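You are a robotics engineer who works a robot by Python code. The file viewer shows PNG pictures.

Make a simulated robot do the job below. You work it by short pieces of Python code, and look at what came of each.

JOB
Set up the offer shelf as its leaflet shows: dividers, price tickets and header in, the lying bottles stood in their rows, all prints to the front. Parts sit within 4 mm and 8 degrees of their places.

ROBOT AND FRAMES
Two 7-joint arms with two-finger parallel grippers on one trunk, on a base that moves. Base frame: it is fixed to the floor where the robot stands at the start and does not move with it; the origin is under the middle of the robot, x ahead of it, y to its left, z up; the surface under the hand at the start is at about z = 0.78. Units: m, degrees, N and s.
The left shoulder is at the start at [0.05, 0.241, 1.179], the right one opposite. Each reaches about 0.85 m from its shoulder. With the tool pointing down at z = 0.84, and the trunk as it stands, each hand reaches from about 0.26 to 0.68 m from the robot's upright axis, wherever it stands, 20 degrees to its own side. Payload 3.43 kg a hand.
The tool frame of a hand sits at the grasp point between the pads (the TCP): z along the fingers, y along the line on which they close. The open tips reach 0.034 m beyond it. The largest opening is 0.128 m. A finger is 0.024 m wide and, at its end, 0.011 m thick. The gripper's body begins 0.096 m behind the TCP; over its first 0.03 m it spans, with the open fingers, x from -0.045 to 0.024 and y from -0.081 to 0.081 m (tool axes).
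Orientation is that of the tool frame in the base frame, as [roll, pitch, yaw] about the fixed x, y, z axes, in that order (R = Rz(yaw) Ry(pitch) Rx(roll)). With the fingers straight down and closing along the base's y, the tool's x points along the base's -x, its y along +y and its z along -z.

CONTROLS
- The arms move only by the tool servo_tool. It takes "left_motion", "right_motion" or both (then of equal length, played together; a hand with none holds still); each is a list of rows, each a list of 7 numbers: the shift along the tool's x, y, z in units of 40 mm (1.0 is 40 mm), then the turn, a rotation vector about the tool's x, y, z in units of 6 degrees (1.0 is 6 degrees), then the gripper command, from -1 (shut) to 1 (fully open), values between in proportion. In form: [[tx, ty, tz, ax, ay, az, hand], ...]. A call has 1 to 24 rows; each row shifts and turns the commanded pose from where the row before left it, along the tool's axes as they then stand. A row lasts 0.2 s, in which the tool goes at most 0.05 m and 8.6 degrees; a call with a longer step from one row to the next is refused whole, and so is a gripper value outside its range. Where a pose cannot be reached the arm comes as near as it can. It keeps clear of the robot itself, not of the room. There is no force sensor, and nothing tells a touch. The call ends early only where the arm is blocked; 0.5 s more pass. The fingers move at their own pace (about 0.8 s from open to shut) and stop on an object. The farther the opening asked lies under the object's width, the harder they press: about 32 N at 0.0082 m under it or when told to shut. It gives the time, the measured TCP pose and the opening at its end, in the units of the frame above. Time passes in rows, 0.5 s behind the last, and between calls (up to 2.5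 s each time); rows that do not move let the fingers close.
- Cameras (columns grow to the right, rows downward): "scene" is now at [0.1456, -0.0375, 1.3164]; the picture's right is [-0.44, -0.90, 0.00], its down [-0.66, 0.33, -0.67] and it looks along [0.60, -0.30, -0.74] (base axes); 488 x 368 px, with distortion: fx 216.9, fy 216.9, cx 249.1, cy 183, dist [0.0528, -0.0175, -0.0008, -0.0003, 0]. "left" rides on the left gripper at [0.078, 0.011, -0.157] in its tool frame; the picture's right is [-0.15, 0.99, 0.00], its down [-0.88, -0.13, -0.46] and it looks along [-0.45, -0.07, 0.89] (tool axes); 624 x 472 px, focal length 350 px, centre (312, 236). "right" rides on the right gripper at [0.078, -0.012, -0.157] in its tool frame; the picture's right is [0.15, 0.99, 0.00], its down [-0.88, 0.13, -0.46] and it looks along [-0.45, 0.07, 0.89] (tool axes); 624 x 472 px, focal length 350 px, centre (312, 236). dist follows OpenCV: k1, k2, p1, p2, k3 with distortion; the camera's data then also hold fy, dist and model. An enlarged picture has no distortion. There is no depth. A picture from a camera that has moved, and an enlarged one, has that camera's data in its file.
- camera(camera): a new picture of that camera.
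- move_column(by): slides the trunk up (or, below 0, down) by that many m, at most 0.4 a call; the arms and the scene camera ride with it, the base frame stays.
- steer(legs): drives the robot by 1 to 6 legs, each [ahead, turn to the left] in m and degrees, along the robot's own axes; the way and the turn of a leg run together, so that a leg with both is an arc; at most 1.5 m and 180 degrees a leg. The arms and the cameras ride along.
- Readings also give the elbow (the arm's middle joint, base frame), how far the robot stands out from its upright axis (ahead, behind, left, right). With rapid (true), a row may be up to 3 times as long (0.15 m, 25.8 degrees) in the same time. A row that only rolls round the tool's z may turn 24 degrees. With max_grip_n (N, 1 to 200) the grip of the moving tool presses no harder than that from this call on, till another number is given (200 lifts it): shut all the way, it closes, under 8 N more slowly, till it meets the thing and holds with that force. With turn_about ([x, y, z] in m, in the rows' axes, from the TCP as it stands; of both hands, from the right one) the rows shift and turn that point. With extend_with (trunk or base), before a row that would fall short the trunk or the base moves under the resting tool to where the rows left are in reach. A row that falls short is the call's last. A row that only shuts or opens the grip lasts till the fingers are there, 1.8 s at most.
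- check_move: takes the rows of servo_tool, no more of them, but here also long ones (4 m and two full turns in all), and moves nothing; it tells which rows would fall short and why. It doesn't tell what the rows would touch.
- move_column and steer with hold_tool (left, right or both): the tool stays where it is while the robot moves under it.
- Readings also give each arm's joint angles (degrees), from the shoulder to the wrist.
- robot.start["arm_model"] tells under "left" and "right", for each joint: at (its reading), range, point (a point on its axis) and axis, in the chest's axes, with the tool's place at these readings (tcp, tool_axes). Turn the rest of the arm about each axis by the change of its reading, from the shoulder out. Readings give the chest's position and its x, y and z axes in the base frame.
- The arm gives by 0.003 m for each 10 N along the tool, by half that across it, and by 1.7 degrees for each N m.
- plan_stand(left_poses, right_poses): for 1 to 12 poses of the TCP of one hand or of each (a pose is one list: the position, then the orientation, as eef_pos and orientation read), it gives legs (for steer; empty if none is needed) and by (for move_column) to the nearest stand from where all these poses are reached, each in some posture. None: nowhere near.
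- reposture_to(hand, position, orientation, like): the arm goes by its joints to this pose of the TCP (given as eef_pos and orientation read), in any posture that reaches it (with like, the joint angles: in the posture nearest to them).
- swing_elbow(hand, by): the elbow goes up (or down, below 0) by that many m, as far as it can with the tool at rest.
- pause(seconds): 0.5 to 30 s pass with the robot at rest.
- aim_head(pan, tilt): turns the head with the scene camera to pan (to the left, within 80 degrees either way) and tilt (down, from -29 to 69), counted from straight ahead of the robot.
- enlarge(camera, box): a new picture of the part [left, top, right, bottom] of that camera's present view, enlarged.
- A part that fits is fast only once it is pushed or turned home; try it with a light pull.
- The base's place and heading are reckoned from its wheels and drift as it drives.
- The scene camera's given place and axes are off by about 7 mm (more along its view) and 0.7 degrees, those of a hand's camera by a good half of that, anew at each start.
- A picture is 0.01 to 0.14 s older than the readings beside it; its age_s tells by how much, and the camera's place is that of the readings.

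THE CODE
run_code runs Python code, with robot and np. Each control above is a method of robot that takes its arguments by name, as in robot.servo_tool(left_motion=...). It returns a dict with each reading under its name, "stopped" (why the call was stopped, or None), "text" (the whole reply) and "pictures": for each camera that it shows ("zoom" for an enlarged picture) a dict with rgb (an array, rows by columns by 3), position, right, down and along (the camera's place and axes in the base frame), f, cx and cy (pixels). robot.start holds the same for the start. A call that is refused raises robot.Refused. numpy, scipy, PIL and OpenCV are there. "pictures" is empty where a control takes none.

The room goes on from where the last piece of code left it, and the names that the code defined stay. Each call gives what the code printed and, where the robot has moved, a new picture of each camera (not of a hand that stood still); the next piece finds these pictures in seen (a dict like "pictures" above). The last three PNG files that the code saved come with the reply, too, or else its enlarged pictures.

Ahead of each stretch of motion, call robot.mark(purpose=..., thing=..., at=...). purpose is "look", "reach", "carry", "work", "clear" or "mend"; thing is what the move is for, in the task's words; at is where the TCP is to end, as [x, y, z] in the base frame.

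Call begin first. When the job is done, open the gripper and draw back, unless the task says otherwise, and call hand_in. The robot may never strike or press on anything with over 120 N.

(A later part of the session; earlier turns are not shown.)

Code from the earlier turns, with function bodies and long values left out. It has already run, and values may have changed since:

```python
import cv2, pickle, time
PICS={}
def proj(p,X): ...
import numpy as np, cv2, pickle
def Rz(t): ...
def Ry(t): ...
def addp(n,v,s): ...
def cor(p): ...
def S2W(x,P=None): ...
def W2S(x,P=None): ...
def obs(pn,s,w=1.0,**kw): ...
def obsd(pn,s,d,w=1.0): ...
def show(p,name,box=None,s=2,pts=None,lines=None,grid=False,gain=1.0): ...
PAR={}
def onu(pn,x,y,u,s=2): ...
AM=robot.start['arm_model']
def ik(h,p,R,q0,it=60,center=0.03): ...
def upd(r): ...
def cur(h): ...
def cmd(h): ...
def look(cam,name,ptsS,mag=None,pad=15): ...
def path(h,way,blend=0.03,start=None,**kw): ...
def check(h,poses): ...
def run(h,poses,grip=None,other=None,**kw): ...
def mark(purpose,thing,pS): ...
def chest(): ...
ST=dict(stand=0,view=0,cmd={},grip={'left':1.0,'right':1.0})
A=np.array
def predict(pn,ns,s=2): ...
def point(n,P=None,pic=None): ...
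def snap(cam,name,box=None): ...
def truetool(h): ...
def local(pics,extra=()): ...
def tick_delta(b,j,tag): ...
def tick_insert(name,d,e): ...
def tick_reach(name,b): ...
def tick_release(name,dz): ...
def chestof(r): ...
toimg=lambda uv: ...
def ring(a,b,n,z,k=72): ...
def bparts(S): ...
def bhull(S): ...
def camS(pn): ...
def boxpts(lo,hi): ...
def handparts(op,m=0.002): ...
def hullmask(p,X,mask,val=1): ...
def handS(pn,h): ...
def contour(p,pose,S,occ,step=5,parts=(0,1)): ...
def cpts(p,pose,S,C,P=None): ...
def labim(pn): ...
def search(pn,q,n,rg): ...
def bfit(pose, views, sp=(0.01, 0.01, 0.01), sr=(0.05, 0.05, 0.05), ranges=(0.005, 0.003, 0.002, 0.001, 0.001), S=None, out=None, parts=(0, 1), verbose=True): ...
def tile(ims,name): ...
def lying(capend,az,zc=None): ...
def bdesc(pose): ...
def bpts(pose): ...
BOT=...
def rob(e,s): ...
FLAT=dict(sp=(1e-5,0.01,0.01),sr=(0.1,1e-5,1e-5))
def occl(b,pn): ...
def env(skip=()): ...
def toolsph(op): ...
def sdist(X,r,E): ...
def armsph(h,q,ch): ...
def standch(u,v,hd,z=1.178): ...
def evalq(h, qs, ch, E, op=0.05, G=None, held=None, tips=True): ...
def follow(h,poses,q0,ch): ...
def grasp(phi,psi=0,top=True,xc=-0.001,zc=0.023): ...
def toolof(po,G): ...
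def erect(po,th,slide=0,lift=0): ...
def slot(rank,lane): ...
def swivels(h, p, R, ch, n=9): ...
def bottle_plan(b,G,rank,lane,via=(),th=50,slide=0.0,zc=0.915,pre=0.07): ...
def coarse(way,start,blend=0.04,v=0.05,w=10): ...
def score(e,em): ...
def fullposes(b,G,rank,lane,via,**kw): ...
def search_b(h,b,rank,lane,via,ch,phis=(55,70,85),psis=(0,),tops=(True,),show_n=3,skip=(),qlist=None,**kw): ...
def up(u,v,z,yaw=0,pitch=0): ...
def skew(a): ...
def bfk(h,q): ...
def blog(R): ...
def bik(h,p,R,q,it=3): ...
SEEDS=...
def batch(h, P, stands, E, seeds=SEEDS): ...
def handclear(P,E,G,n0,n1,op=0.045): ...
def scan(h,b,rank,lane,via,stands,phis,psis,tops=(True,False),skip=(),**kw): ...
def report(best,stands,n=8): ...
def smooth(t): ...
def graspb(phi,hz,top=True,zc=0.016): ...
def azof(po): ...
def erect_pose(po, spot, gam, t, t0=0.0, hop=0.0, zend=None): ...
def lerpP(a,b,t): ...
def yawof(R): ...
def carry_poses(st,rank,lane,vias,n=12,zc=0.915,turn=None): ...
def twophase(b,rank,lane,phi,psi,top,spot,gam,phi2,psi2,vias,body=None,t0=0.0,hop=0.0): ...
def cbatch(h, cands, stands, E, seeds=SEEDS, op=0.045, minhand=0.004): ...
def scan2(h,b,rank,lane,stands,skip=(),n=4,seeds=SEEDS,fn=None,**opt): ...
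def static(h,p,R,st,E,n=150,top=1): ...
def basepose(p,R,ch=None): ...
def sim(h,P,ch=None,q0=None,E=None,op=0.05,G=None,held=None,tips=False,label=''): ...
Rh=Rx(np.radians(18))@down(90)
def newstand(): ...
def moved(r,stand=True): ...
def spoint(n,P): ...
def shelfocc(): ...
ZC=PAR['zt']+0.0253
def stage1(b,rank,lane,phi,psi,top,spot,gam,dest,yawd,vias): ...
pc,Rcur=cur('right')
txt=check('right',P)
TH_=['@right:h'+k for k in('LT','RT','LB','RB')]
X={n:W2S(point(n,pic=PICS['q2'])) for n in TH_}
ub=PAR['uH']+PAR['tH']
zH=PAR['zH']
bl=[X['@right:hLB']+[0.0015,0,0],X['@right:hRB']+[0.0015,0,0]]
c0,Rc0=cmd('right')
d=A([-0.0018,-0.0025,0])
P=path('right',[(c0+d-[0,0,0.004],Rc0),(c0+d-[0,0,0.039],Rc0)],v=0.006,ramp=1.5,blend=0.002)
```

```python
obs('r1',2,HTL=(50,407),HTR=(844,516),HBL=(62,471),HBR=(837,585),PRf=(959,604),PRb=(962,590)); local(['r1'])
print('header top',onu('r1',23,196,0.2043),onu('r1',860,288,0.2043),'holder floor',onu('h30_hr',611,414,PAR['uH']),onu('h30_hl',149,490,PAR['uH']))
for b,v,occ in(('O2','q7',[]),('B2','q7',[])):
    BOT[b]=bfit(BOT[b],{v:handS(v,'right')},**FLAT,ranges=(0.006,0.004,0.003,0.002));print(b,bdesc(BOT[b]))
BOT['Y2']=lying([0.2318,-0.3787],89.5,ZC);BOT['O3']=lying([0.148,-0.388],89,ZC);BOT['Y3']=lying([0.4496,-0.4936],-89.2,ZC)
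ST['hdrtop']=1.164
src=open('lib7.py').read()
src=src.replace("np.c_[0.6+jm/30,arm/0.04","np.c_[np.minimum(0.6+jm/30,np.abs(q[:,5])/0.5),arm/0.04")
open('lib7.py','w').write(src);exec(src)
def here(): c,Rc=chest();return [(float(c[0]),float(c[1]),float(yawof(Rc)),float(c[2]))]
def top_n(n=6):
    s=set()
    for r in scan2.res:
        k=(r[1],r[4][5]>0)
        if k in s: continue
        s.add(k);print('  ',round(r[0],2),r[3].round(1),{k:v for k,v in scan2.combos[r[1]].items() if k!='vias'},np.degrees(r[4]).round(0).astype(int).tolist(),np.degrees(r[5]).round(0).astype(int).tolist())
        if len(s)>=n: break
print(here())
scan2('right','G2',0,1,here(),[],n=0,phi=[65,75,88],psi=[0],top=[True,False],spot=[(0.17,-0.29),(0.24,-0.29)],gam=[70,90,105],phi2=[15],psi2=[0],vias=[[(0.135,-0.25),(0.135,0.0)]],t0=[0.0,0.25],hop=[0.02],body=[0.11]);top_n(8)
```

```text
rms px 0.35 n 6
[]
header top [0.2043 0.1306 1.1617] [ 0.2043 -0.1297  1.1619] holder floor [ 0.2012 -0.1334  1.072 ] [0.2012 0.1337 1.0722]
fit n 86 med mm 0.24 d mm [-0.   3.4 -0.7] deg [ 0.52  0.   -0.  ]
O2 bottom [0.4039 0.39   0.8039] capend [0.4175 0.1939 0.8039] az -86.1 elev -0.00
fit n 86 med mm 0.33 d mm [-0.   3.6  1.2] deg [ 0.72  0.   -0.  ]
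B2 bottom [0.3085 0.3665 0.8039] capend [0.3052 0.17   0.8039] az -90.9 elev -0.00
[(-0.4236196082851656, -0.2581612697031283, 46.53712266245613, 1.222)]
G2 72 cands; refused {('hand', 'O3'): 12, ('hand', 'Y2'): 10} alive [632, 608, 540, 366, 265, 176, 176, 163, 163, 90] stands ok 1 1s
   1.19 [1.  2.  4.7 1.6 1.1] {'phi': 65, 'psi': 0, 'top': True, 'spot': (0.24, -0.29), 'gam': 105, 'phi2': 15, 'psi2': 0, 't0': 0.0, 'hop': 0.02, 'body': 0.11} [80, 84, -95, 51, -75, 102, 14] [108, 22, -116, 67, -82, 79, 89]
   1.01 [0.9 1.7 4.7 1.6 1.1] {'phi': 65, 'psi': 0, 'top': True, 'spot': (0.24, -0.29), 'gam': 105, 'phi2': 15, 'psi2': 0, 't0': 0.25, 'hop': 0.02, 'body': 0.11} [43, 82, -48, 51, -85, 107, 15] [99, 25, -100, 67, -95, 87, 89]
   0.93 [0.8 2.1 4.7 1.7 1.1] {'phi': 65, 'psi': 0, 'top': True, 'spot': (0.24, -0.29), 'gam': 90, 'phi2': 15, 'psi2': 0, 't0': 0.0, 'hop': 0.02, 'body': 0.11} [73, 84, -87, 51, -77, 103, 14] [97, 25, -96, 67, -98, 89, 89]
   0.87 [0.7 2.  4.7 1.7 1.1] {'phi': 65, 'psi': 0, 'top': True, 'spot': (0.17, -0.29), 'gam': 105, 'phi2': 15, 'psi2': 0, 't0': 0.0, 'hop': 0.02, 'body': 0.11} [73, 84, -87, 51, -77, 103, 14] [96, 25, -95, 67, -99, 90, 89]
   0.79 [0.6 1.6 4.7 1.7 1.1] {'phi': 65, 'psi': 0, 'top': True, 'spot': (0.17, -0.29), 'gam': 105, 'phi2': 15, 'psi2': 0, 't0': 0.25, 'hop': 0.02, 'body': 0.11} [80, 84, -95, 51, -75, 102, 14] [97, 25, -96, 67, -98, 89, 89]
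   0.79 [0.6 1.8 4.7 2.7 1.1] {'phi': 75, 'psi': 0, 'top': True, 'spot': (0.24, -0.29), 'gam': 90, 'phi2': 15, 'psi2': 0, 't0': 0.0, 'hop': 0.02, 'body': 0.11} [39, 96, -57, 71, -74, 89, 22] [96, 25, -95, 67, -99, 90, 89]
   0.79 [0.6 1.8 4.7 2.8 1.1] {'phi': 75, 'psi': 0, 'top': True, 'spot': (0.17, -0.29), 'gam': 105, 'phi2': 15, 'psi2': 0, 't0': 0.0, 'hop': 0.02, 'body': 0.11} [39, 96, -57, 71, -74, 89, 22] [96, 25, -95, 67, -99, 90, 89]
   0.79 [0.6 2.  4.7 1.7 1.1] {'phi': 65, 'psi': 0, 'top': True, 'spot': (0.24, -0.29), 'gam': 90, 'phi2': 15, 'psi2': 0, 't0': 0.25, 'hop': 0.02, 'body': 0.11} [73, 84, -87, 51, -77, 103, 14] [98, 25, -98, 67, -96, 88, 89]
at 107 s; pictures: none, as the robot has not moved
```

```python
SP=SEEDS[SEEDS[:,4]>0]
scan2('right','G2',0,1,here(),[],n=0,seeds=SP,phi=[60,68,75],psi=[0],top=[False],spot=[(0.18,-0.28),(0.24,-0.28)],gam=[90,105],phi2=[8,15],psi2=[0],vias=[[(0.135,-0.25),(0.135,0.0)]],t0=[0.0],hop=[0.02],body=[0.11,0.13]);top_n(8)
```

```text
G2 48 cands; refused {('hand', 'O3'): 2, ('hand', 'Y2'): 4} alive [276, 260, 242, 170, 34, 34, 34, 34, 34, 34] stands ok 1 1s
   0.76 [0.6 1.1 4.2 0.8 1.1] {'phi': 60, 'psi': 0, 'top': False, 'spot': (0.18, -0.28), 'gam': 90, 'phi2': 15, 'psi2': 0, 't0': 0.0, 'hop': 0.02, 'body': 0.11} [73, 76, -87, 37, 103, -108, 8] [89, 25, -81, 67, 71, -97, 87]
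   0.76 [0.6 1.1 4.6 0.8 0.9] {'phi': 60, 'psi': 0, 'top': False, 'spot': (0.18, -0.28), 'gam': 90, 'phi2': 8, 'psi2': 0, 't0': 0.0, 'hop': 0.02, 'body': 0.11} [73, 76, -87, 37, 103, -108, 8] [90, 24, -81, 60, 77, -96, 81]
   0.76 [0.6 1.3 4.2 0.8 1.1] {'phi': 60, 'psi': 0, 'top': False, 'spot': (0.24, -0.28), 'gam': 105, 'phi2': 15, 'psi2': 0, 't0': 0.0, 'hop': 0.02, 'body': 0.11} [79, 76, -98, 37, 107, -106, 7] [87, 24, -77, 67, 68, -98, 86]
   0.75 [0.6 1.3 4.6 0.8 0.9] {'phi': 60, 'psi': 0, 'top': False, 'spot': (0.24, -0.28), 'gam': 105, 'phi2': 8, 'psi2': 0, 't0': 0.0, 'hop': 0.02, 'body': 0.11} [79, 76, -98, 37, 107, -106, 7] [87, 23, -75, 60, 73, -99, 80]
   0.19 [0.6 0.1 4.2 1.5 1.1] {'phi': 68, 'psi': 0, 'top': False, 'spot': (0.24, -0.28), 'gam': 105, 'phi2': 15, 'psi2': 0, 't0': 0.0, 'hop': 0.02, 'body': 0.13} [115, 79, -143, 48, 117, -94, 10] [87, 24, -77, 67, 67, -99, 86]
   0.19 [0.6 0.1 4.6 1.5 0.9] {'phi': 68, 'psi': 0, 'top': False, 'spot': (0.24, -0.28), 'gam': 105, 'phi2': 8, 'psi2': 0, 't0': 0.0, 'hop': 0.02, 'body': 0.13} [115, 79, -143, 48, 117, -94, 10] [87, 23, -75, 60, 73, -99, 80]
   0.15 [0.6 1.6 4.2 0.  1.1] {'phi': 60, 'psi': 0, 'top': False, 'spot': (0.24, -0.28), 'gam': 105, 'phi2': 15, 'psi2': 0, 't0': 0.0, 'hop': 0.02, 'body': 0.13} [80, 65, -110, 15, 115, -108, -4] [87, 24, -77, 67, 68, -98, 86]
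   0.15 [0.6 1.4 4.2 0.  1.1] {'phi': 60, 'psi': 0, 'top': False, 'spot': (0.18, -0.28), 'gam': 90, 'phi2': 15, 'psi2': 0, 't0': 0.0, 'hop': 0.02, 'body': 0.13} [75, 65, -88, 15, 98, -111, -4] [87, 25, -78, 67, 68, -98, 86]
at 107 s; pictures: none, as the robot has not moved
```

```python
SN=SEEDS[SEEDS[:,4]<0]
scan2('right','G2',0,1,here(),[],n=0,seeds=SN,phi=[65,72],psi=[0],top=[True],spot=[(0.24,-0.28)],gam=[95,105,115],phi2=[15,22],psi2=[0],vias=[[(0.135,-0.25),(0.135,0.0)]],t0=[0.0],hop=[0.02],body=[0.10,0.12]);top_n(3)
scan2('right','Y3',0,0,here(),['G2'],n=0,seeds=SN,phi=[60,75,88],psi=[20,26],top=[True,False],spot=[(0.42,-0.42),(0.42,-0.36),(0.42,-0.30)],gam=[30,60,80],phi2=[15],psi2=[0,25],vias=[[(0.28,-0.27),(0.12,-0.25),(0.10,0.09)]],t0=[0.2],hop=[0.0]);top_n(4)
scan2('right','O3',0,3,here(),['G2'],n=0,seeds=SN,phi=[55,65,75],psi=[0,15],top=[True,False],spot=[None,(0.16,-0.5),(0.16,-0.42)],gam=[0],phi2=[15,22],psi2=[0],vias=[[(0.135,-0.25)]]);top_n(4)
scan2('right','Y2',0,0,here(),['G2','O3'],n=0,seeds=SN,fn=stage1,phi=[60,70],psi=[0,15],top=[True,False],spot=[(0.22,-0.40),(0.2,-0.48)],gam=[0],dest=[(-0.05,0.25),(0.02,0.24)],yawd=[90,110],vias=[[(0.1,-0.25),(0.04,-0.15),(0.02,0.1)]]);top_n(4)
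```

```text
G2 24 cands; refused {} alive [186, 180, 168, 152, 122, 122, 122, 122, 122, 122] stands ok 1 1s
   1.21 [1.1 1.8 4.7 1.5 1.1] {'phi': 65, 'psi': 0, 'top': True, 'spot': (0.24, -0.28), 'gam': 105, 'phi2': 15, 'psi2': 0, 't0': 0.0, 'hop': 0.02, 'body': 0.1} [80, 86, -95, 56, -75, 101, 16] [109, 22, -118, 67, -81, 78, 88]
   1.21 [1.1 1.8 4.1 1.5 1.1] {'phi': 65, 'psi': 0, 'top': True, 'spot': (0.24, -0.28), 'gam': 105, 'phi2': 22, 'psi2': 0, 't0': 0.0, 'hop': 0.02, 'body': 0.1} [80, 86, -95, 56, -75, 101, 16] [108, 22, -116, 74, -91, 79, 96]
   1.21 [1.  2.2 4.1 2.1 1.1] {'phi': 65, 'psi': 0, 'top': True, 'spot': (0.24, -0.28), 'gam': 95, 'phi2': 22, 'psi2': 0, 't0': 0.0, 'hop': 0.02, 'body': 0.1} [73, 86, -87, 56, -76, 102, 16] [99, 25, -101, 74, -102, 87, 95]
Y3 216 cands; refused {('hand', 'hdr'): 51, ('hand', 'panel'): 15} alive [568, 400, 400, 100, 61, 61, 61, 61, 61, 61] stands ok 1 2s
   0.76 [0.6 1.2 4.4 0.8 1.1] {'phi': 88, 'psi': 26, 'top': True, 'spot': (0.42, -0.42), 'gam': 30, 'phi2': 15, 'psi2': 25, 't0': 0.2, 'hop': 0.0} [72, 83, -95, 55, -85, 44, 109] [103, 9, -116, 44, -76, 74, 55]
   0.13 [0.6 1.2 4.3 0.  1.1] {'phi': 88, 'psi': 26, 'top': True, 'spot': (0.42, -0.42), 'gam': 30, 'phi2': 15, 'psi2': 0, 't0': 0.2, 'hop': 0.0} [72, 83, -95, 55, -85, 44, 109] [98, 0, -110, 28, -83, 83, 74]
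   0.12 [0.6 1.2 3.8 0.  1.1] {'phi': 88, 'psi': 26, 'top': False, 'spot': (0.42, -0.42), 'gam': 30, 'phi2': 15, 'psi2': 0, 't0': 0.2, 'hop': 0.0} [72, 83, -95, 55, -85, 44, -71] [98, 0, -110, 28, -83, 84, -106]
   0.12 [0.6 1.1 4.3 0.  1.1] {'phi': 75, 'psi': 26, 'top': True, 'spot': (0.42, -0.42), 'gam': 30, 'phi2': 15, 'psi2': 0, 't0': 0.2, 'hop': 0.0} [83, 82, -117, 43, -42, 42, 75] [100, 0, -116, 28, -77, 82, 73]
O3 72 cands; refused {('held', 'Y2'): 44, ('hand', 'panel'): 6} alive [118, 100, 98, 58, 30, 30, 30, 20, 20, 20] stands ok 1 1s
   0.73 [0.6 1.3 4.4 0.6 1.1] {'phi': 65, 'psi': 0, 'top': True, 'spot': None, 'gam': 0, 'phi2': 15, 'psi2': 0} [62, 79, -80, 106, -106, 99, -15] [-39, 146, 22, 105, -69, 54, 89]
   0.73 [0.6 1.3 4.  0.6 1.1] {'phi': 65, 'psi': 0, 'top': True, 'spot': None, 'gam': 0, 'phi2': 22, 'psi2': 0} [62, 79, -80, 106, -106, 99, -15] [-39, 146, 24, 110, -81, 55, 102]
   0.73 [0.6 0.6 4.  1.6 1.1] {'phi': 55, 'psi': 0, 'top': True, 'spot': None, 'gam': 0, 'phi2': 22, 'psi2': 0} [74, 70, -96, 100, -106, 104, -11] [-39, 146, 24, 110, -81, 55, 102]
   0.73 [0.6 0.6 4.5 1.6 1.1] {'phi': 55, 'psi': 0, 'top': True, 'spot': None, 'gam': 0, 'phi2': 15, 'psi2': 0} [74, 70, -96, 100, -106, 104, -11] [-39, 146, 22, 105, -69, 54, 89]
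Y2 64 cands; refused {} alive [384, 368, 368, 328, 296, 296, 296, 277, 170] stands ok 1 1s
   0.98 [0.9 1.2 4.  1.4 0.9] {'phi': 60, 'psi': 15, 'top': True, 'spot': (0.2, -0.48), 'gam': 0, 'dest': (0.02, 0.24), 'yawd': 90} [83, 58, -108, 59, -91, 100, -46] [74, 27, -87, 71, -72, 25, -34]
   0.91 [0.9 1.2 4.  2.1 0.8] {'phi': 60, 'psi': 15, 'top': True, 'spot': (0.22, -0.4), 'gam': 0, 'dest': (0.02, 0.24), 'yawd': 90} [84, 57, -110, 59, -90, 99, -46] [74, 27, -87, 71, -73, 25, -34]
   0.9 [0.8 1.1 3.9 1.4 0.9] {'phi': 60, 'psi': 15, 'top': False, 'spot': (0.2, -0.48), 'gam': 0, 'dest': (0.02, 0.24), 'yawd': 90} [80, 58, -101, 59, -94, 102, 134] [71, 27, -82, 71, -77, 27, 147]
   0.9 [0.9 0.8 4.4 2.1 0.8] {'phi': 60, 'psi': 15, 'top': False, 'spot': (0.22, -0.4), 'gam': 0, 'dest': (-0.05, 0.25), 'yawd': 110} [96, 53, -134, 59, -76, 91, 133] [84, 17, -105, 57, -23, 37, 101]
at 107 s; pictures: none, as the robot has not moved
```

```python
def jsim(h,qa,qb,E=None,op=0.05,n=21):
    ch=chest();qs=[qa+(qb-qa)*t for t in np.linspace(0,1,n)];X=A([armsph(h,q,ch)[2] for q in qs]);d=X[-1]-X[0];u=d/np.linalg.norm(d)
    dev=np.linalg.norm((X-X[0])-np.outer(np.clip((X-X[0])@u,0,np.linalg.norm(d)),u),axis=1).max()
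    print('joint path dev %.3f sink %.3f'%(dev,min(X[0,2],X[-1,2])-X[:,2].min()),evalq(h,qs,ch,E or env(),op));return X
def solveq(h,P,qdeg):
    c,Rc=chest();q,e=ik(h,Rc.T@(P[0]-c),Rc.T@P[1],np.radians(qdeg),center=0);assert e<0.001,e;return q
c0=cmd('right')
rel=path('right',[(A([0.204,-0.007,1.225]),Rh),(A([0.22,-0.2,1.21]),Rh)],blend=0.02)
qa=sim('right',rel,op=0.1)
G=graspb(65,0.10,True,0.021);g=toolof(BOT['G2'],G);print(g[0])
for dz in(0.08,0.12):
    pre=(g[0]-g[1][:,2]*0.03+[0,0,dz],g[1]);qb=solveq('right',pre,[80,86,-95,56,-75,101,16]);print(pre[0],np.degrees(qb).round(0));X=jsim('right',qa,qb,op=0.1)
print(X[::4])
```

```text
n 8 err 0.0000 q [128, 67, -102, 79, 110, -99, -28] {'arm': (0.1425, ('upper', 'leaf4', 7)), 'hand': (0.0408, ('finger', 'hdr', 0)), 'self': (0.3174, 1), 'jm': (15.8182, (6, 7)), 'ext': (0.0533, 1)}
[ 0.2121 -0.5111  0.873 ]
[ 0.2248 -0.5113  0.9801] [ 85.  88. -91.  58. -79. 109.  18.]
joint path dev 0.314 sink 0.000 {'arm': (0.102, ('upper', 'leaf4', 20)), 'hand': (-0.0026, ('tip', 'wall', 7)), 'self': (0.3314, 0), 'jm': (6.164, (6, 20)), 'ext': (0.0573, 20)}
[ 0.2248 -0.5113  1.0201] [ 135.   87. -137.   58.  -80.  114.   19.]
joint path dev 0.337 sink 0.000 {'arm': (0.111, ('upper', 'leaf4', 20)), 'hand': (0.0078, ('tip', 'wall', 6)), 'self': (0.3314, 0), 'jm': (1.1459, (6, 20)), 'ext': (0.0577, 20)}
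[[ 0.2201 -0.2     1.21  ]
 [ 0.4414 -0.2292  1.282 ]
 [ 0.4923 -0.2513  1.4024]
 [ 0.424  -0.2064  1.3501]
 [ 0.3396 -0.2786  1.1324]
 [ 0.225  -0.5113  1.02  ]]
at 107 s; pictures: none, as the robot has not moved
```

```python
scan2('right','G2',0,1,here(),[],n=0,seeds=SP,phi=[60,66,74],psi=[0],top=[False],spot=[(0.265,-0.29),(0.22,-0.27),(0.41,-0.6)],gam=[0,30,50,70],phi2=[12],psi2=[0],vias=[[(0.135,-0.25),(0.135,0.0)]],t0=[0.0],hop=[0.02],body=[0.10,0.125]);top_n(5)
scan2('right','G2',0,1,here(),[],n=0,seeds=SP,phi=[66,75,88],psi=[0,20],top=[False],spot=[(0.265,-0.29),(0.2,-0.27)],gam=[30,50,70,90],phi2=[12],psi2=[0],vias=[[(0.135,-0.25),(0.135,0.0)]],t0=[0.2],hop=[0.01]);top_n(5)
```

```text
G2 72 cands; refused {('hand', 'leaf1'): 3, ('hand', 'O3'): 3, ('hand', 'Y2'): 2, ('hand', 'leaf2'): 1, ('hand', 'leaf3'): 1, ('hand', 'leaf0'): 1} alive [380, 358, 338, 229, 99, 86, 69, 61, 61, 53] stands ok 1 1s
   0.8 [0.7 0.7 4.2 1.2 1.1] {'phi': 60, 'psi': 0, 'top': False, 'spot': (0.265, -0.29), 'gam': 30, 'phi2': 12, 'psi2': 0, 't0': 0.0, 'hop': 0.02, 'body': 0.1} [80, 80, -98, 44, 107, -106, 10] [88, 24, -79, 64, 72, -97, 84]
   0.74 [0.6 0.6 4.2 1.3 1.1] {'phi': 66, 'psi': 0, 'top': False, 'spot': (0.265, -0.29), 'gam': 30, 'phi2': 12, 'psi2': 0, 't0': 0.0, 'hop': 0.02, 'body': 0.125} [74, 81, -87, 46, 102, -103, 12] [87, 24, -77, 64, 70, -98, 84]
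   0.64 [0.6 0.5 4.2 2.3 1.1] {'phi': 66, 'psi': 0, 'top': False, 'spot': (0.265, -0.29), 'gam': 30, 'phi2': 12, 'psi2': 0, 't0': 0.0, 'hop': 0.02, 'body': 0.1} [73, 87, -88, 58, 104, -101, 17] [87, 24, -77, 64, 70, -98, 84]
   0.53 [0.6 0.4 4.2 2.5 1.1] {'phi': 74, 'psi': 0, 'top': False, 'spot': (0.265, -0.29), 'gam': 30, 'phi2': 12, 'psi2': 0, 't0': 0.0, 'hop': 0.02, 'body': 0.1} [82, 96, -94, 73, 101, -93, 23] [88, 24, -78, 64, 71, -98, 84]
   0.46 [0.6 0.3 4.2 2.5 1.1] {'phi': 74, 'psi': 0, 'top': False, 'spot': (0.265, -0.29), 'gam': 30, 'phi2': 12, 'psi2': 0, 't0': 0.0, 'hop': 0.02, 'body': 0.125} [38, 91, -52, 64, 102, -94, 19] [87, 24, -77, 64, 70, -98, 84]
G2 48 cands; refused {('hand', 'leaf4'): 2, ('hand', 'leaf3'): 1} alive [199, 191, 177, 89, 53, 53, 43, 17, 17, 12] stands ok 1 1s
   0.62 [0.6 0.5 4.4 0.6 1.1] {'phi': 75, 'psi': 0, 'top': False, 'spot': (0.2, -0.27), 'gam': 90, 'phi2': 12, 'psi2': 0, 't0': 0.2, 'hop': 0.01} [79, 75, -86, 33, 96, -99, 5] [95, 25, -91, 64, 82, -91, 86]
   0.3 [0.6 0.2 4.2 0.6 1.1] {'phi': 75, 'psi': 0, 'top': False, 'spot': (0.265, -0.29), 'gam': 30, 'phi2': 12, 'psi2': 0, 't0': 0.2, 'hop': 0.01} [79, 75, -86, 33, 96, -99, 5] [87, 24, -77, 64, 70, -98, 84]
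   0.21 [0.6 0.1 4.2 2.5 1.1] {'phi': 88, 'psi': 0, 'top': False, 'spot': (0.265, -0.29), 'gam': 30, 'phi2': 12, 'psi2': 0, 't0': 0.2, 'hop': 0.01} [38, 94, -51, 67, 98, -82, 21] [87, 24, -77, 64, 70, -98, 84]
at 107 s; pictures: none, as the robot has not moved
```

```python
src=open('lib7.py').read()
a=src.index("    # solve the first pose once");b=src.index("    ci,si,q=[np.concatenate")
src=src[:a]+'''    cc,si,sd=[x.ravel() for x in np.meshgrid(keep,np.arange(len(stands)),np.arange(len(seeds)),indexing='ij')]
    q,e,*_=bik(h,np.einsum('ni,nij->nj',PP[cc,0]-C[si],RC[si]),RC[si].transpose(0,2,1)@RR[cc,0],seeds[sd],it=14)
    ok=(e<0.001)&(np.minimum(q-lo,hi-q).min(1)>0.05);cc,si,q=cc[ok],si[ok],q[ok]
    if cbatch.branch: ok=(q[:,5]*cbatch.branch<0);cc,si,q=cc[ok],si[ok],q[ok]
    if len(q)==0: return []
    _,ix=np.unique(np.c_[cc,si,np.round(q/0.15)],axis=0,return_index=True);rows_=[(cc[ix],si[ix],q[ix])]
'''+src[b:]
src=src.replace("hcs.append(hc)","hcs.append(hc)").replace("terms[:,4]=np.array(hcs)[ci]/0.012","terms[:,4]=np.array(hcs)[ci]/0.01")
src+='''
cbatch.branch=0
def cem(h,b,build,rng,skip=(),branch=1,stands=None,N=160,it=4,seed=0,j7=(-1.5,1.5),n=2,E=None):
    t=time.time();stands=stands or here();E=E or env([b,*skip]);rg=np.random.default_rng(seed);ks=list(rng);lo=np.array([rng[k][0] for k in ks],float);hi=np.array([rng[k][1] for k in ks],float)
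    seeds=np.array([[j1,j2,j3,1.2,w*1.6,-w*1.3,j] for j1,j2,j3 in np.radians([[55,50,-50],[80,50,-80],[100,50,-105],[120,50,-130],[30,100,-50]]) for w in ((1,-1) if branch==0 else (branch,)) for j in j7])
    cbatch.branch=branch;X=rg.uniform(0,1,(N,len(ks)));allr=[]
    for k in range(it):
        ps=[dict(zip(ks,lo+(hi-lo)*x)) for x in X];res=cbatch(h,[build(**p) for p in ps],stands,E,seeds);s=set()
        for r in res:
            if r[1] not in s: s.add(r[1]);allr.append((r[0],X[r[1]],ps[r[1]],r[3],r[4],r[5],r[2]))
        allr.sort(key=lambda r:-r[0])
        if not allr: print('none',cbatch.why,getattr(cbatch,'alive',None));X=rg.uniform(0,1,(N,len(ks)));continue
        el=np.array([r[1] for r in allr[:10]]);X=np.clip(el[rg.integers(len(el),size=N)]+rg.normal(0,0.18/(1+k*0.7),(N,len(ks))),0,1)
        seeds=np.r_[[r[4] for r in allr[:2]],allr[0][4]+[0.15,0,-0.17,0,0,0,0]*np.ones((1,7)),allr[0][4]-[0.15,0,-0.17,0,0,0,0]*np.ones((1,7)),allr[min(8,len(allr)-1)][4][None]]
    cbatch.branch=0
    for r in allr[:n]: print(b,round(r[0],2),r[3].round(1),{k:round(float(v),3) for k,v in r[2].items()},np.degrees(r[4]).round(0).astype(int).tolist(),np.degrees(r[5]).round(0).astype(int).tolist(),stands[r[6]] if len(stands)>1 else '','%.0fs'%(time.time()-t))
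    return allr
'''
open('lib7.py','w').write(src);exec(src)
bld=lambda phi,hz,su,sv,gam,phi2,hop:twophase('G2',0,1,phi,0,False,(su,sv),gam,phi2,0,[(0.135,-0.25),(0.135,0.0)],body=hz,t0=0,hop=hop)
rG2=cem('right','G2',bld,dict(phi=(48,75),hz=(0.075,0.135),su=(0.14,0.275),sv=(-0.33,-0.24),gam=(10,100),phi2=(8,25),hop=(0.01,0.06)),n=3)
```

```text
G2 1.12 [1.  1.  4.2 1.5 1.3] {'phi': 60.089, 'hz': 0.094, 'su': 0.266, 'sv': -0.24, 'gam': 33.908, 'phi2': 12.572, 'hop': 0.054} [91, 81, -113, 47, 111, -103, 11] [100, 24, -102, 65, 89, -86, 87]  6s
G2 1.1 [1.  1.  4.4 2.  1.3] {'phi': 59.282, 'hz': 0.077, 'su': 0.267, 'sv': -0.246, 'gam': 32.492, 'phi2': 8.748, 'hop': 0.06} [92, 84, -113, 54, 110, -103, 15] [101, 24, -103, 61, 94, -86, 83]  6s
G2 1.07 [0.9 1.  4.2 1.6 1.3] {'phi': 56.913, 'hz': 0.075, 'su': 0.265, 'sv': -0.247, 'gam': 25.797, 'phi2': 11.634, 'hop': 0.055} [90, 82, -113, 50, 113, -105, 12] [101, 24, -104, 64, 92, -85, 86]  6s
at 107 s; pictures: none, as the robot has not moved
```

```python
import os
import types
fs=[k for k,v in globals().items() if isinstance(v,types.FunctionType)]
print(fs)
p=snap('scene','now'); show('now','a',s=2.5,gain=1.2)
print(AM['right']['range'])
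print(ST['grip'],cur('right'),cmd('right'))
```

```text
['least_squares', 'keep', 'ray', 'onz', 'proj', 'tri', 'zoom', 'show', 'T2', 'ona', 'fingers_model', 'Rz', 'Ry', 'Rx', 'Ex', 'Lg', 'addp', 'g3', 'standT', 'campose', 'cor', 'S2W', 'W2S', 'spoint', 'point', 'addview', 'obs', 'obsd', 'resid', 'solve', 'pp', 'toolstate', 'Z', 'TR', 'onu', 'onv', 'fk', 'ik', 'eul', 'down', 's2r', 'r2s', 'upd', 'cur', 'cmd', 'sync', 'snap', 'look', 'gcmd', 'dense', 'timed', 'path', 'rows', 'check', 'status', 'run', 'grip', 'mark', 'chest', 'simq', 'ps', 'base_now', 'after', 'margin', 'iks', 'repost', 'P_', 'shelf_pts', 'predict', 'fkrep', 'toolpose', '_point', 'truetool', 'synctrue', 'shift', 'cmpz', 'div_release_and_next', 'div_carry', 'newheld', 'local', 'div_insert', 'resync', 'tick_carry', 'tick_delta', 'tick_insert', 'tick_release', 'tick_reach', 'chestof', 'toimg', 'find_peaks', 'map_coordinates', 'gaussian_filter', 'ring', 'bparts', 'bhull', 'camS', 'boxpts', 'handparts', 'hullmask', 'handS', 'contour', 'cpts', 'labim', 'search', 'bfit', 'tile', 'lying', 'bdesc', 'bpts', 'rob', 'occl', 'unpack', 'env', 'toolsph', 'sdist', 'armsph', 'standch', 'evalq', 'follow', 'grasp', 'toolof', 'erect', 'slot', 'swivels', 'bottle_plan', 'coarse', 'score', 'fullposes', 'search_b', 'up', 'skew', 'bfk', 'blog', 'bik', 'batch', 'handclear', 'scan', 'report', 'smooth', 'graspb', 'azof', 'erect_pose', 'lerpP', 'yawof', 'carry_poses', 'twophase', 'cbatch', 'scan2', 'static', 'basepose', 'sim', 'newstand', 'moved', '_spoint', 'shelfocc', 'stage1', 'here', 'top_n', 'jsim', 'solveq', 'cem', 'bld']
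[[-66.0, 170.0], [-23.0, 147.0], [-147.0, 147.0], [2.0, 144.0], [-164.0, 164.0], [-115.0, 115.0], [-172.0, 172.0]]
{'left': 1.0, 'right': -1} (array([ 0.2041, -0.0055,  1.1669]), array([[ 0.0017, -1.    ,  0.0047],
       [-0.9505, -0.0002,  0.3107],
       [-0.3107, -0.005 , -0.9505]])) (array([ 0.204, -0.007,  1.159]), array([[ 0.    , -1.    , -0.    ],
       [-0.9511,  0.    ,  0.309 ],
       [-0.309 ,  0.    , -0.9511]]))
at 107 s; pictures: a.png
```

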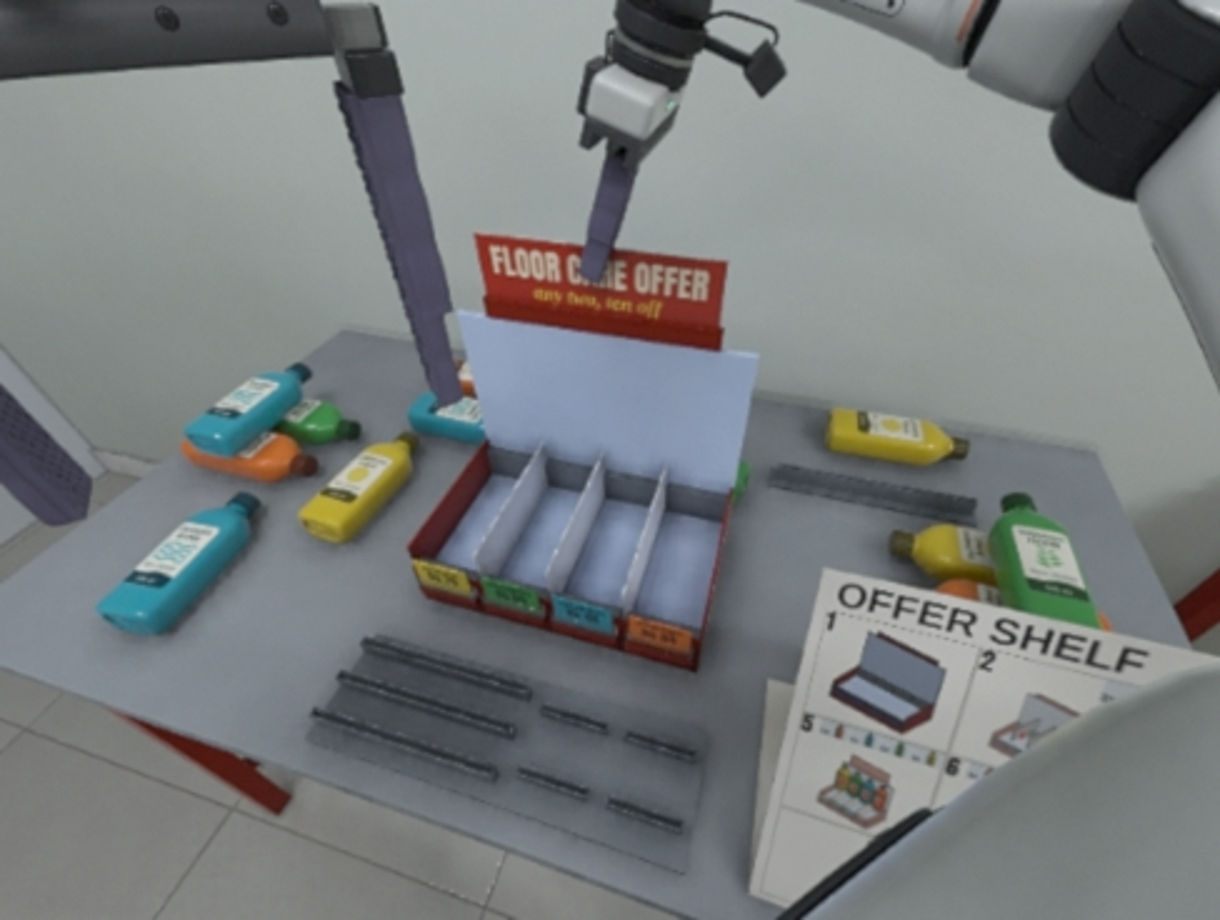

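```python
print(graspb(60,0.094,False))
def single(b,rank,lane,phi,hz,top,vias,tr,lift=0.06,zc=0.915,yawm=0,n=24,gz=0.019):
    # one body grasp: lift, turn upright on the way, into the lane
    po=BOT[b];G=graspb(phi,hz,top,gz);g=toolof(po,G);sl=slot(rank,lane)
    P=[(g[0]-g[1][:,2]*0.035+[0,0,0.035],g[1]),g];B=[None,None]
    cm=A([0,0,hz]);c0=po[0]+po[1]@cm;zz=zc+hz
    pts=[c0,c0+[0,0,lift]]+[A([*v,zz][:3]) for v in vias]+[A([sl[0][0]-0.003,sl[0][1],zz-0.01])]
    L=np.r_[0,np.cumsum(np.linalg.norm(np.diff(pts,axis=0),axis=1))];az=azof(po)
    for s in np.linspace(0,L[-1],n+1)[1:]:
        p=A([np.interp(s,L,[q[i] for q in pts]) for i in range(3)]);f=s/L[-1]
        t=smooth((f-0.05)/(tr-0.05));y=-az*smooth(f/0.8)+yawm*np.sin(np.pi*min(1,f/0.85))
        R=Rz(np.radians(y))@po[1]@Ry(-np.pi/2*t);bp=(p-R@cm,R);P.append(toolof(bp,G));B.append(bp if f>0.08 else None)
    P.append(toolof(sl,G));B.append(None)
    return P,B
for top in (False,True):
  for br in (1,-1):
    print('top',top,'branch',br)
    r=cem('right','G2',lambda phi,hz,tr,lift,yawm,u1,v1,u2:single('G2',0,1,phi,hz,top,[(u1,v1),(u2,0.0)],tr,lift,yawm=yawm),dict(phi=(30,85),hz=(0.10,0.13),tr=(0.35,0.75),lift=(0.06,0.14),yawm=(-60,80),u1=(0.05,0.2),v1=(-0.35,-0.2),u2=(0.03,0.15)),branch=br,it=3)
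    globals()['rS_%d_%d'%(top,br+1)]=r
```

```text
(array([-0.0139,  0.    ,  0.102 ]), array([[-0.5  , -0.   ,  0.866],
       [-0.   ,  1.   ,  0.   ],
       [-0.866,  0.   , -0.5  ]]))
top False branch 1
G2 0.8 [0.6 2.3 2.2 2.2 1.3] {'phi': 65.923, 'hz': 0.103, 'tr': 0.6, 'lift': 0.06, 'yawm': -45.547, 'u1': 0.162, 'v1': -0.27, 'u2': 0.056} [84, 86, -98, 56, 105, -101, 16] [96, 1, -139, 80, 53, -88, 141]  4s
G2 0.8 [0.6 2.3 2.  2.5 1.3] {'phi': 69.475, 'hz': 0.112, 'tr': 0.713, 'lift': 0.07, 'yawm': -38.229, 'u1': 0.161, 'v1': -0.265, 'u2': 0.036} [94, 88, -107, 60, 103, -98, 18] [96, -1, -142, 80, 53, -89, 143]  4s
top False branch -1
G2 0.8 [0.6 2.3 2.3 2.5 1.3] {'phi': 70.304, 'hz': 0.115, 'tr': 0.657, 'lift': 0.06, 'yawm': -32.005, 'u1': 0.172, 'v1': -0.255, 'u2': 0.077} [96, 89, -110, 60, -77, 97, -162] [95, 1, -139, 80, -130, 92, -39]  4s
G2 0.8 [0.6 2.2 2.2 2.2 1.3] {'phi': 70.476, 'hz': 0.124, 'tr': 0.585, 'lift': 0.07, 'yawm': -48.276, 'u1': 0.098, 'v1': -0.211, 'u2': 0.087} [70, 87, -81, 57, -79, 99, -163] [99, -3, -144, 81, -124, 88, -36]  4s
top True branch 1
G2 0.8 [0.6 2.3 2.7 2.1 1.3] {'phi': 68.888, 'hz': 0.119, 'tr': 0.675, 'lift': 0.083, 'yawm': -47.114, 'u1': 0.107, 'v1': -0.35, 'u2': 0.141} [87, 86, -101, 55, 103, -99, -164] [97, 0, -141, 81, 53, -90, -38]  4s
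G2 0.8 [0.6 2.2 2.  2.8 1.3] {'phi': 71.619, 'hz': 0.114, 'tr': 0.749, 'lift': 0.09, 'yawm': -14.641, 'u1': 0.171, 'v1': -0.317, 'u2': 0.053} [97, 90, -109, 63, 101, -97, -161] [94, 0, -139, 79, 49, -93, -38]  4s
top True branch -1
G2 0.96 [0.8 1.8 2.2 0.9 1.3] {'phi': 58.759, 'hz': 0.1, 'tr': 0.75, 'lift': 0.099, 'yawm': -3.303, 'u1': 0.152, 'v1': -0.244, 'u2': 0.082} [102, 74, -139, 40, -55, 101, 5] [93, 10, -127, 81, -132, 89, 132]  4s
G2 0.96 [0.8 1.7 2.6 1.1 1. ] {'phi': 60.782, 'hz': 0.106, 'tr': 0.75, 'lift': 0.099, 'yawm': -34.187, 'u1': 0.164, 'v1': -0.2, 'u2': 0.084} [105, 76, -138, 42, -58, 100, 7] [95, 7, -132, 82, -129, 88, 135]  4s
at 107 s; pictures: none, as the robot has not moved
```

```python
bs=lambda phi,hz,tr,lift,yawm,u1,v1,u2:single('G2',0,1,phi,hz,False,[(u1,v1),(u2,0.0)],tr,lift,yawm=yawm)
r=rS_0_2[0];P,B=bs(**r[2]);qs,em=follow('right',P,r[4],chest())
for q,(p,R) in list(zip(qs,P))[::2]:
    print(p.round(3),np.degrees(q).round(0).astype(int).tolist(),armsph('right',q,chest())[4][3].round(2))
print(em)
rr=cem('right','G2',bs,dict(phi=(30,85),hz=(0.095,0.125),tr=(0.35,1.0),lift=(0.06,0.16),yawm=(-70,70),u1=(0.05,0.25),v1=(-0.35,-0.15),u2=(0.03,0.15)),branch=1,it=7,N=250,n=4,j7=(0.2,))
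```

```text
[ 0.228 -0.511  0.938] [84, 86, -98, 56, 105, -101, 16] [ 0.04 -0.57  1.22]
[ 0.213 -0.512  0.901] [79, 88, -102, 59, 111, -93, 21] [ 0.03 -0.58  1.21]
[ 0.207 -0.486  0.944] [85, 96, -96, 73, 107, -93, 43] [ 0.   -0.61  1.22]
[ 0.192 -0.43   0.968] [87, 102, -91, 98, 96, -87, 75] [-0.02 -0.63  1.22]
[ 0.178 -0.371  0.991] [86, 95, -87, 116, 78, -94, 108] [ 0.01 -0.61  1.22]
[ 0.163 -0.312  1.012] [85, 76, -87, 122, 65, -113, 133] [ 0.07 -0.52  1.22]
[ 0.149 -0.253  1.03 ] [112, 49, -126, 116, 73, -114, 154] [ 0.09 -0.39  1.29]
[ 0.125 -0.196  1.026] [110, 27, -133, 109, 79, -114, 162] [ 0.06 -0.28  1.31]
[ 0.101 -0.142  1.025] [109, 16, -132, 105, 79, -114, 161] [ 0.04 -0.23  1.31]
[ 0.077 -0.088  1.025] [108, 9, -130, 104, 76, -112, 158] [ 0.02 -0.2   1.31]
[ 0.054 -0.036  1.025] [109, 4, -129, 104, 70, -108, 153] [-0.01 -0.18  1.31]
[0.056 0.007 1.024] [110, 2, -130, 103, 63, -102, 147] [-0.01 -0.17  1.31]
[0.111 0.031 1.018] [108, 4, -134, 94, 59, -95, 139] [-0.   -0.18  1.31]
[0.142 0.043 0.929] [96, 1, -139, 80, 53, -88, 141] [-0.   -0.16  1.24]
4.766663330812505e-05
G2 1.23 [1.1 2.1 3.  1.3 1.2] {'phi': 61.953, 'hz': 0.106, 'tr': 1.0, 'lift': 0.064, 'yawm': -29.921, 'u1': 0.158, 'v1': -0.295, 'u2': 0.132} [103, 79, -131, 45, 117, -100, 9] [92, 9, -128, 81, 46, -91, 134]  17s
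G2 1.23 [1.1 2.1 2.8 1.3 1.3] {'phi': 61.39, 'hz': 0.104, 'tr': 0.994, 'lift': 0.06, 'yawm': -28.028, 'u1': 0.146, 'v1': -0.309, 'u2': 0.125} [103, 78, -131, 45, 117, -101, 9] [92, 9, -128, 81, 47, -91, 134]  17s
G2 1.22 [1.1 2.  2.9 1.4 1.3] {'phi': 61.581, 'hz': 0.102, 'tr': 0.992, 'lift': 0.065, 'yawm': -31.696, 'u1': 0.153, 'v1': -0.325, 'u2': 0.131} [104, 79, -131, 46, 116, -101, 10] [92, 9, -128, 81, 46, -91, 133]  17s
G2 1.22 [1.1 2.  2.8 1.2 1.3] {'phi': 61.19, 'hz': 0.104, 'tr': 1.0, 'lift': 0.06, 'yawm': -28.239, 'u1': 0.143, 'v1': -0.324, 'u2': 0.122} [102, 78, -131, 44, 118, -101, 9] [92, 9, -128, 81, 47, -91, 133]  17s
at 107 s; pictures: none, as the robot has not moved
```

```python
def single(b,dest,phi,hz,top,vias,tr,lift=0.06,zc=0.925,yawm=0,n=24,gz=0.021,ty=0.8,t0=0.05,dy=None):
    # one body grasp: lift, turn upright on the way, down onto dest (a bottle pose)
    po=BOT[b];G=graspb(phi,hz,top,gz);g=toolof(po,G);sl=dest
    P=[(g[0]-g[1][:,2]*0.035+[0,0,0.035],g[1]),g];B=[None,None]
    cm=A([0,0,hz]);c0=po[0]+po[1]@cm;zz=zc+hz
    pts=[c0,c0+[0,0,lift]]+[A([*v,zz][:3]) for v in vias]+[A([sl[0][0]-0.003,sl[0][1],min(zz-0.01,sl[0][2]+hz+0.09)])]
    L=np.r_[0,np.cumsum(np.linalg.norm(np.diff(pts,axis=0),axis=1))];dy=(yawof(sl[1])-azof(po)+180)%360-180 if dy is None else dy
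    # lying with the label up and the cap at az: stood up, the label looks towards az
    dy=(yawof(sl[1])-yawof(po[1]@Ry(-np.pi/2))+180)%360-180 if True else dy
    for s in np.linspace(0,L[-1],n+1)[1:]:
        p=A([np.interp(s,L,[q[i] for q in pts]) for i in range(3)]);f=s/L[-1]
        t=smooth((f-t0)/(tr-t0));y=dy*smooth((f-t0)/(ty-t0))+yawm*np.sin(np.pi*np.clip((f-t0)/(0.9-t0),0,1))
        R=Rz(np.radians(y))@po[1]@Ry(-np.pi/2*t);bp=(p-R@cm,R);P.append(toolof(bp,G));B.append(bp if f>0.08 else None)
    P.append(toolof(sl,G));B.append(None)
    return P,B
print(yawof(BOT['O3'][1]@Ry(-np.pi/2)),azof(BOT['O3']))
RES={}
for top in (False,True):
    print('O3 top',top)
    RES['O3',top]=cem('right','O3',lambda phi,hz,tr,lift,yawm,u1,v1,u2,ty:single('O3',slot(0,3),phi,hz,top,[(u1,v1),(u2,-0.15)],tr,lift,yawm=yawm,ty=ty),dict(phi=(40,88),hz=(0.10,0.125),tr=(0.4,1.0),lift=(0.06,0.14),yawm=(-50,50),u1=(0.05,0.25),v1=(-0.4,-0.22),u2=(0.03,0.15),ty=(0.4,1.0)),skip=('G2','Y2'),branch=1,it=5)
for top in (False,True):
    print('Y3 top',top)
    RES['Y3',top]=cem('right','Y3',lambda phi,hz,tr,lift,yawm,u1,v1,u2,ty,yd,du,dv:single('Y3',(A([du,dv,0.7786]),Rz(np.radians(yd))),phi,hz,top,[(u1,v1),(u2,-0.15),(u2-0.02,0.12)],tr,lift,yawm=yawm,ty=ty),dict(phi=(40,88),hz=(0.09,0.125),tr=(0.4,1.0),lift=(0.06,0.14),yawm=(-50,50),u1=(0.15,0.35),v1=(-0.4,-0.22),u2=(-0.05,0.05),ty=(0.4,1.0),yd=(-60,88),du=(-0.08,0.02),dv=(0.24,0.27)),skip=('G2','Y2','O3'),branch=1,it=5)
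```

```text
89.0 89.0
O3 top False
O3 1.19 [1.  1.5 2.8 5.5 1.1] {'phi': 46.668, 'hz': 0.115, 'tr': 1.0, 'lift': 0.061, 'yawm': -33.09, 'u1': 0.192, 'v1': -0.27, 'u2': 0.144, 'ty': 0.887} [94, 72, -128, 101, 76, -99, -11] [96, 47, -120, 120, 41, -94, 128]  9s
O3 1.19 [1.  1.4 2.8 6.  1.7] {'phi': 46.728, 'hz': 0.12, 'tr': 0.99, 'lift': 0.06, 'yawm': -29.449, 'u1': 0.164, 'v1': -0.267, 'u2': 0.15, 'ty': 0.91} [94, 71, -128, 100, 76, -99, -10] [96, 47, -118, 120, 42, -94, 127]  9s
O3 top True
none {('hand', 'leaf4'): 90, ('held', 'panel'): 2, ('hand', 'panel'): 1} [182, 182, 182, 182, 181, 155, 124, 108, 99, 78, 72, 60, 49, 29, 21, 13, 7, 1]
none {('hand', 'leaf4'): 74, ('hand', 'panel'): 1, ('held', 'leaf3'): 2, ('hand', 'tray'): 1} [240, 240, 240, 240, 240, 220, 189, 156, 132, 105, 84, 70, 54, 42, 32, 17, 9, 6]
none {('hand', 'leaf4'): 82, ('held', 'leaf3'): 3, ('held', 'panel'): 2, ('hand', 'tray'): 1, ('hand', 'panel'): 1} [213, 213, 213, 213, 212, 187, 159, 138, 111, 92, 76, 66, 36, 27, 17, 14, 9]
none {('hand', 'leaf4'): 84, ('hand', 'panel'): 2, ('held', 'leaf3'): 2, ('held', 'panel'): 3} [206, 206, 206, 206, 205, 186, 164, 136, 114, 102, 85, 63, 57, 45, 29, 14, 6, 2]
none {('hand', 'leaf4'): 85, ('held', 'leaf3'): 4, ('held', 'panel'): 2, ('hand', 'hdr'): 2} [197, 197, 197, 197, 197, 171, 141, 115, 98, 86, 76, 67, 49, 40, 22, 9, 2]
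Y3 top False
none {('hand', 'leaf4'): 22, ('hand', 'wall'): 8, ('held', 'leaf3'): 5, ('hand', 'hdr'): 34, ('held', 'panel'): 6, ('held', 'tray'): 12, ('hand', 'tray'): 4, ('hand', 'leaf3'): 2, ('hand', 'table'): 2, ('hand', 'panel'): 3, ('hand', 'B1'): 3, ('hand', 'rack'): 2} [197, 197, 197, 197, 197, 171, 141, 115, 98, 86, 76, 67, 49, 40, 22, 9, 2]
none {('hand', 'hdr'): 32, ('hand', 'leaf4'): 26, ('held', 'panel'): 11, ('held', 'tray'): 5, ('hand', 'B1'): 1, ('hand', 'wall'): 12, ('hand', 'leaf3'): 2, ('hand', 'rack'): 3, ('hand', 'panel'): 2, ('hand', 'tray'): 4} [197, 197, 197, 197, 197, 171, 141, 115, 98, 86, 76, 67, 49, 40, 22, 9, 2]
none {('hand', 'tray'): 4, ('hand', 'leaf3'): 3, ('held', 'panel'): 15, ('hand', 'leaf4'): 33, ('hand', 'hdr'): 38, ('hand', 'panel'): 5, ('hand', 'wall'): 5, ('held', 'tray'): 5, ('held', 'leaf3'): 5, ('hand', 'B1'): 1, ('hand', 'rack'): 1} [197, 197, 197, 197, 197, 171, 141, 115, 98, 86, 76, 67, 49, 40, 22, 9, 2]
none {('hand', 'wall'): 8, ('hand', 'leaf4'): 18, ('hand', 'rack'): 3, ('held', 'panel'): 12, ('hand', 'leaf3'): 5, ('hand', 'hdr'): 38, ('held', 'leaf3'): 2, ('hand', 'panel'): 3, ('held', 'tray'): 2, ('hand', 'tray'): 2, ('hand', 'table'): 1} [197, 197, 197, 197, 197, 171, 141, 115, 98, 86, 76, 67, 49, 40, 22, 9, 2]
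none {('hand', 'hdr'): 38, ('held', 'tray'): 8, ('held', 'leaf3'): 5, ('hand', 'leaf4'): 28, ('held', 'panel'): 9, ('hand', 'wall'): 5, ('hand', 'B1'): 3, ('hand', 'leaf3'): 1, ('hand', 'tray'): 5, ('hand', 'panel'): 3, ('hand', 'rack'): 2} [197, 197, 197, 197, 197, 171, 141, 115, 98, 86, 76, 67, 49, 40, 22, 9, 2]
Y3 top True
none {('hand', 'leaf4'): 25, ('held', 'leaf3'): 5, ('hand', 'hdr'): 36, ('held', 'panel'): 7, ('held', 'tray'): 12, ('hand', 'tray'): 9, ('hand', 'wall'): 7, ('hand', 'panel'): 2} [197, 197, 197, 197, 197, 171, 141, 115, 98, 86, 76, 67, 49, 40, 22, 9, 2]
none {('hand', 'hdr'): 35, ('hand', 'leaf4'): 27, ('held', 'panel'): 6, ('held', 'tray'): 6, ('hand', 'wall'): 7, ('hand', 'panel'): 3, ('hand', 'tray'): 7} [197, 197, 197, 197, 197, 171, 141, 115, 98, 86, 76, 67, 49, 40, 22, 9, 2]
none {('hand', 'tray'): 8, ('hand', 'leaf4'): 26, ('held', 'panel'): 12, ('hand', 'hdr'): 44, ('hand', 'panel'): 4, ('held', 'tray'): 8, ('held', 'leaf3'): 5, ('hand', 'wall'): 5} [197, 197, 197, 197, 197, 171, 141, 115, 98, 86, 76, 67, 49, 40, 22, 9, 2]
none {('hand', 'wall'): 2, ('hand', 'tray'): 7, ('hand', 'leaf4'): 23, ('hand', 'hdr'): 44, ('held', 'panel'): 9, ('hand', 'panel'): 6, ('held', 'leaf3'): 2, ('held', 'tray'): 2} [197, 197, 197, 197, 197, 171, 141, 115, 98, 86, 76, 67, 49, 40, 22, 9, 2]
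none {('hand', 'hdr'): 40, ('held', 'tray'): 9, ('held', 'leaf3'): 5, ('hand', 'leaf4'): 27, ('held', 'panel'): 9, ('hand', 'wall'): 2, ('hand', 'tray'): 7, ('hand', 'panel'): 2} [197, 197, 197, 197, 197, 171, 141, 115, 98, 86, 76, 67, 49, 40, 22, 9, 2]
at 107 s; pictures: none, as the robot has not moved
```

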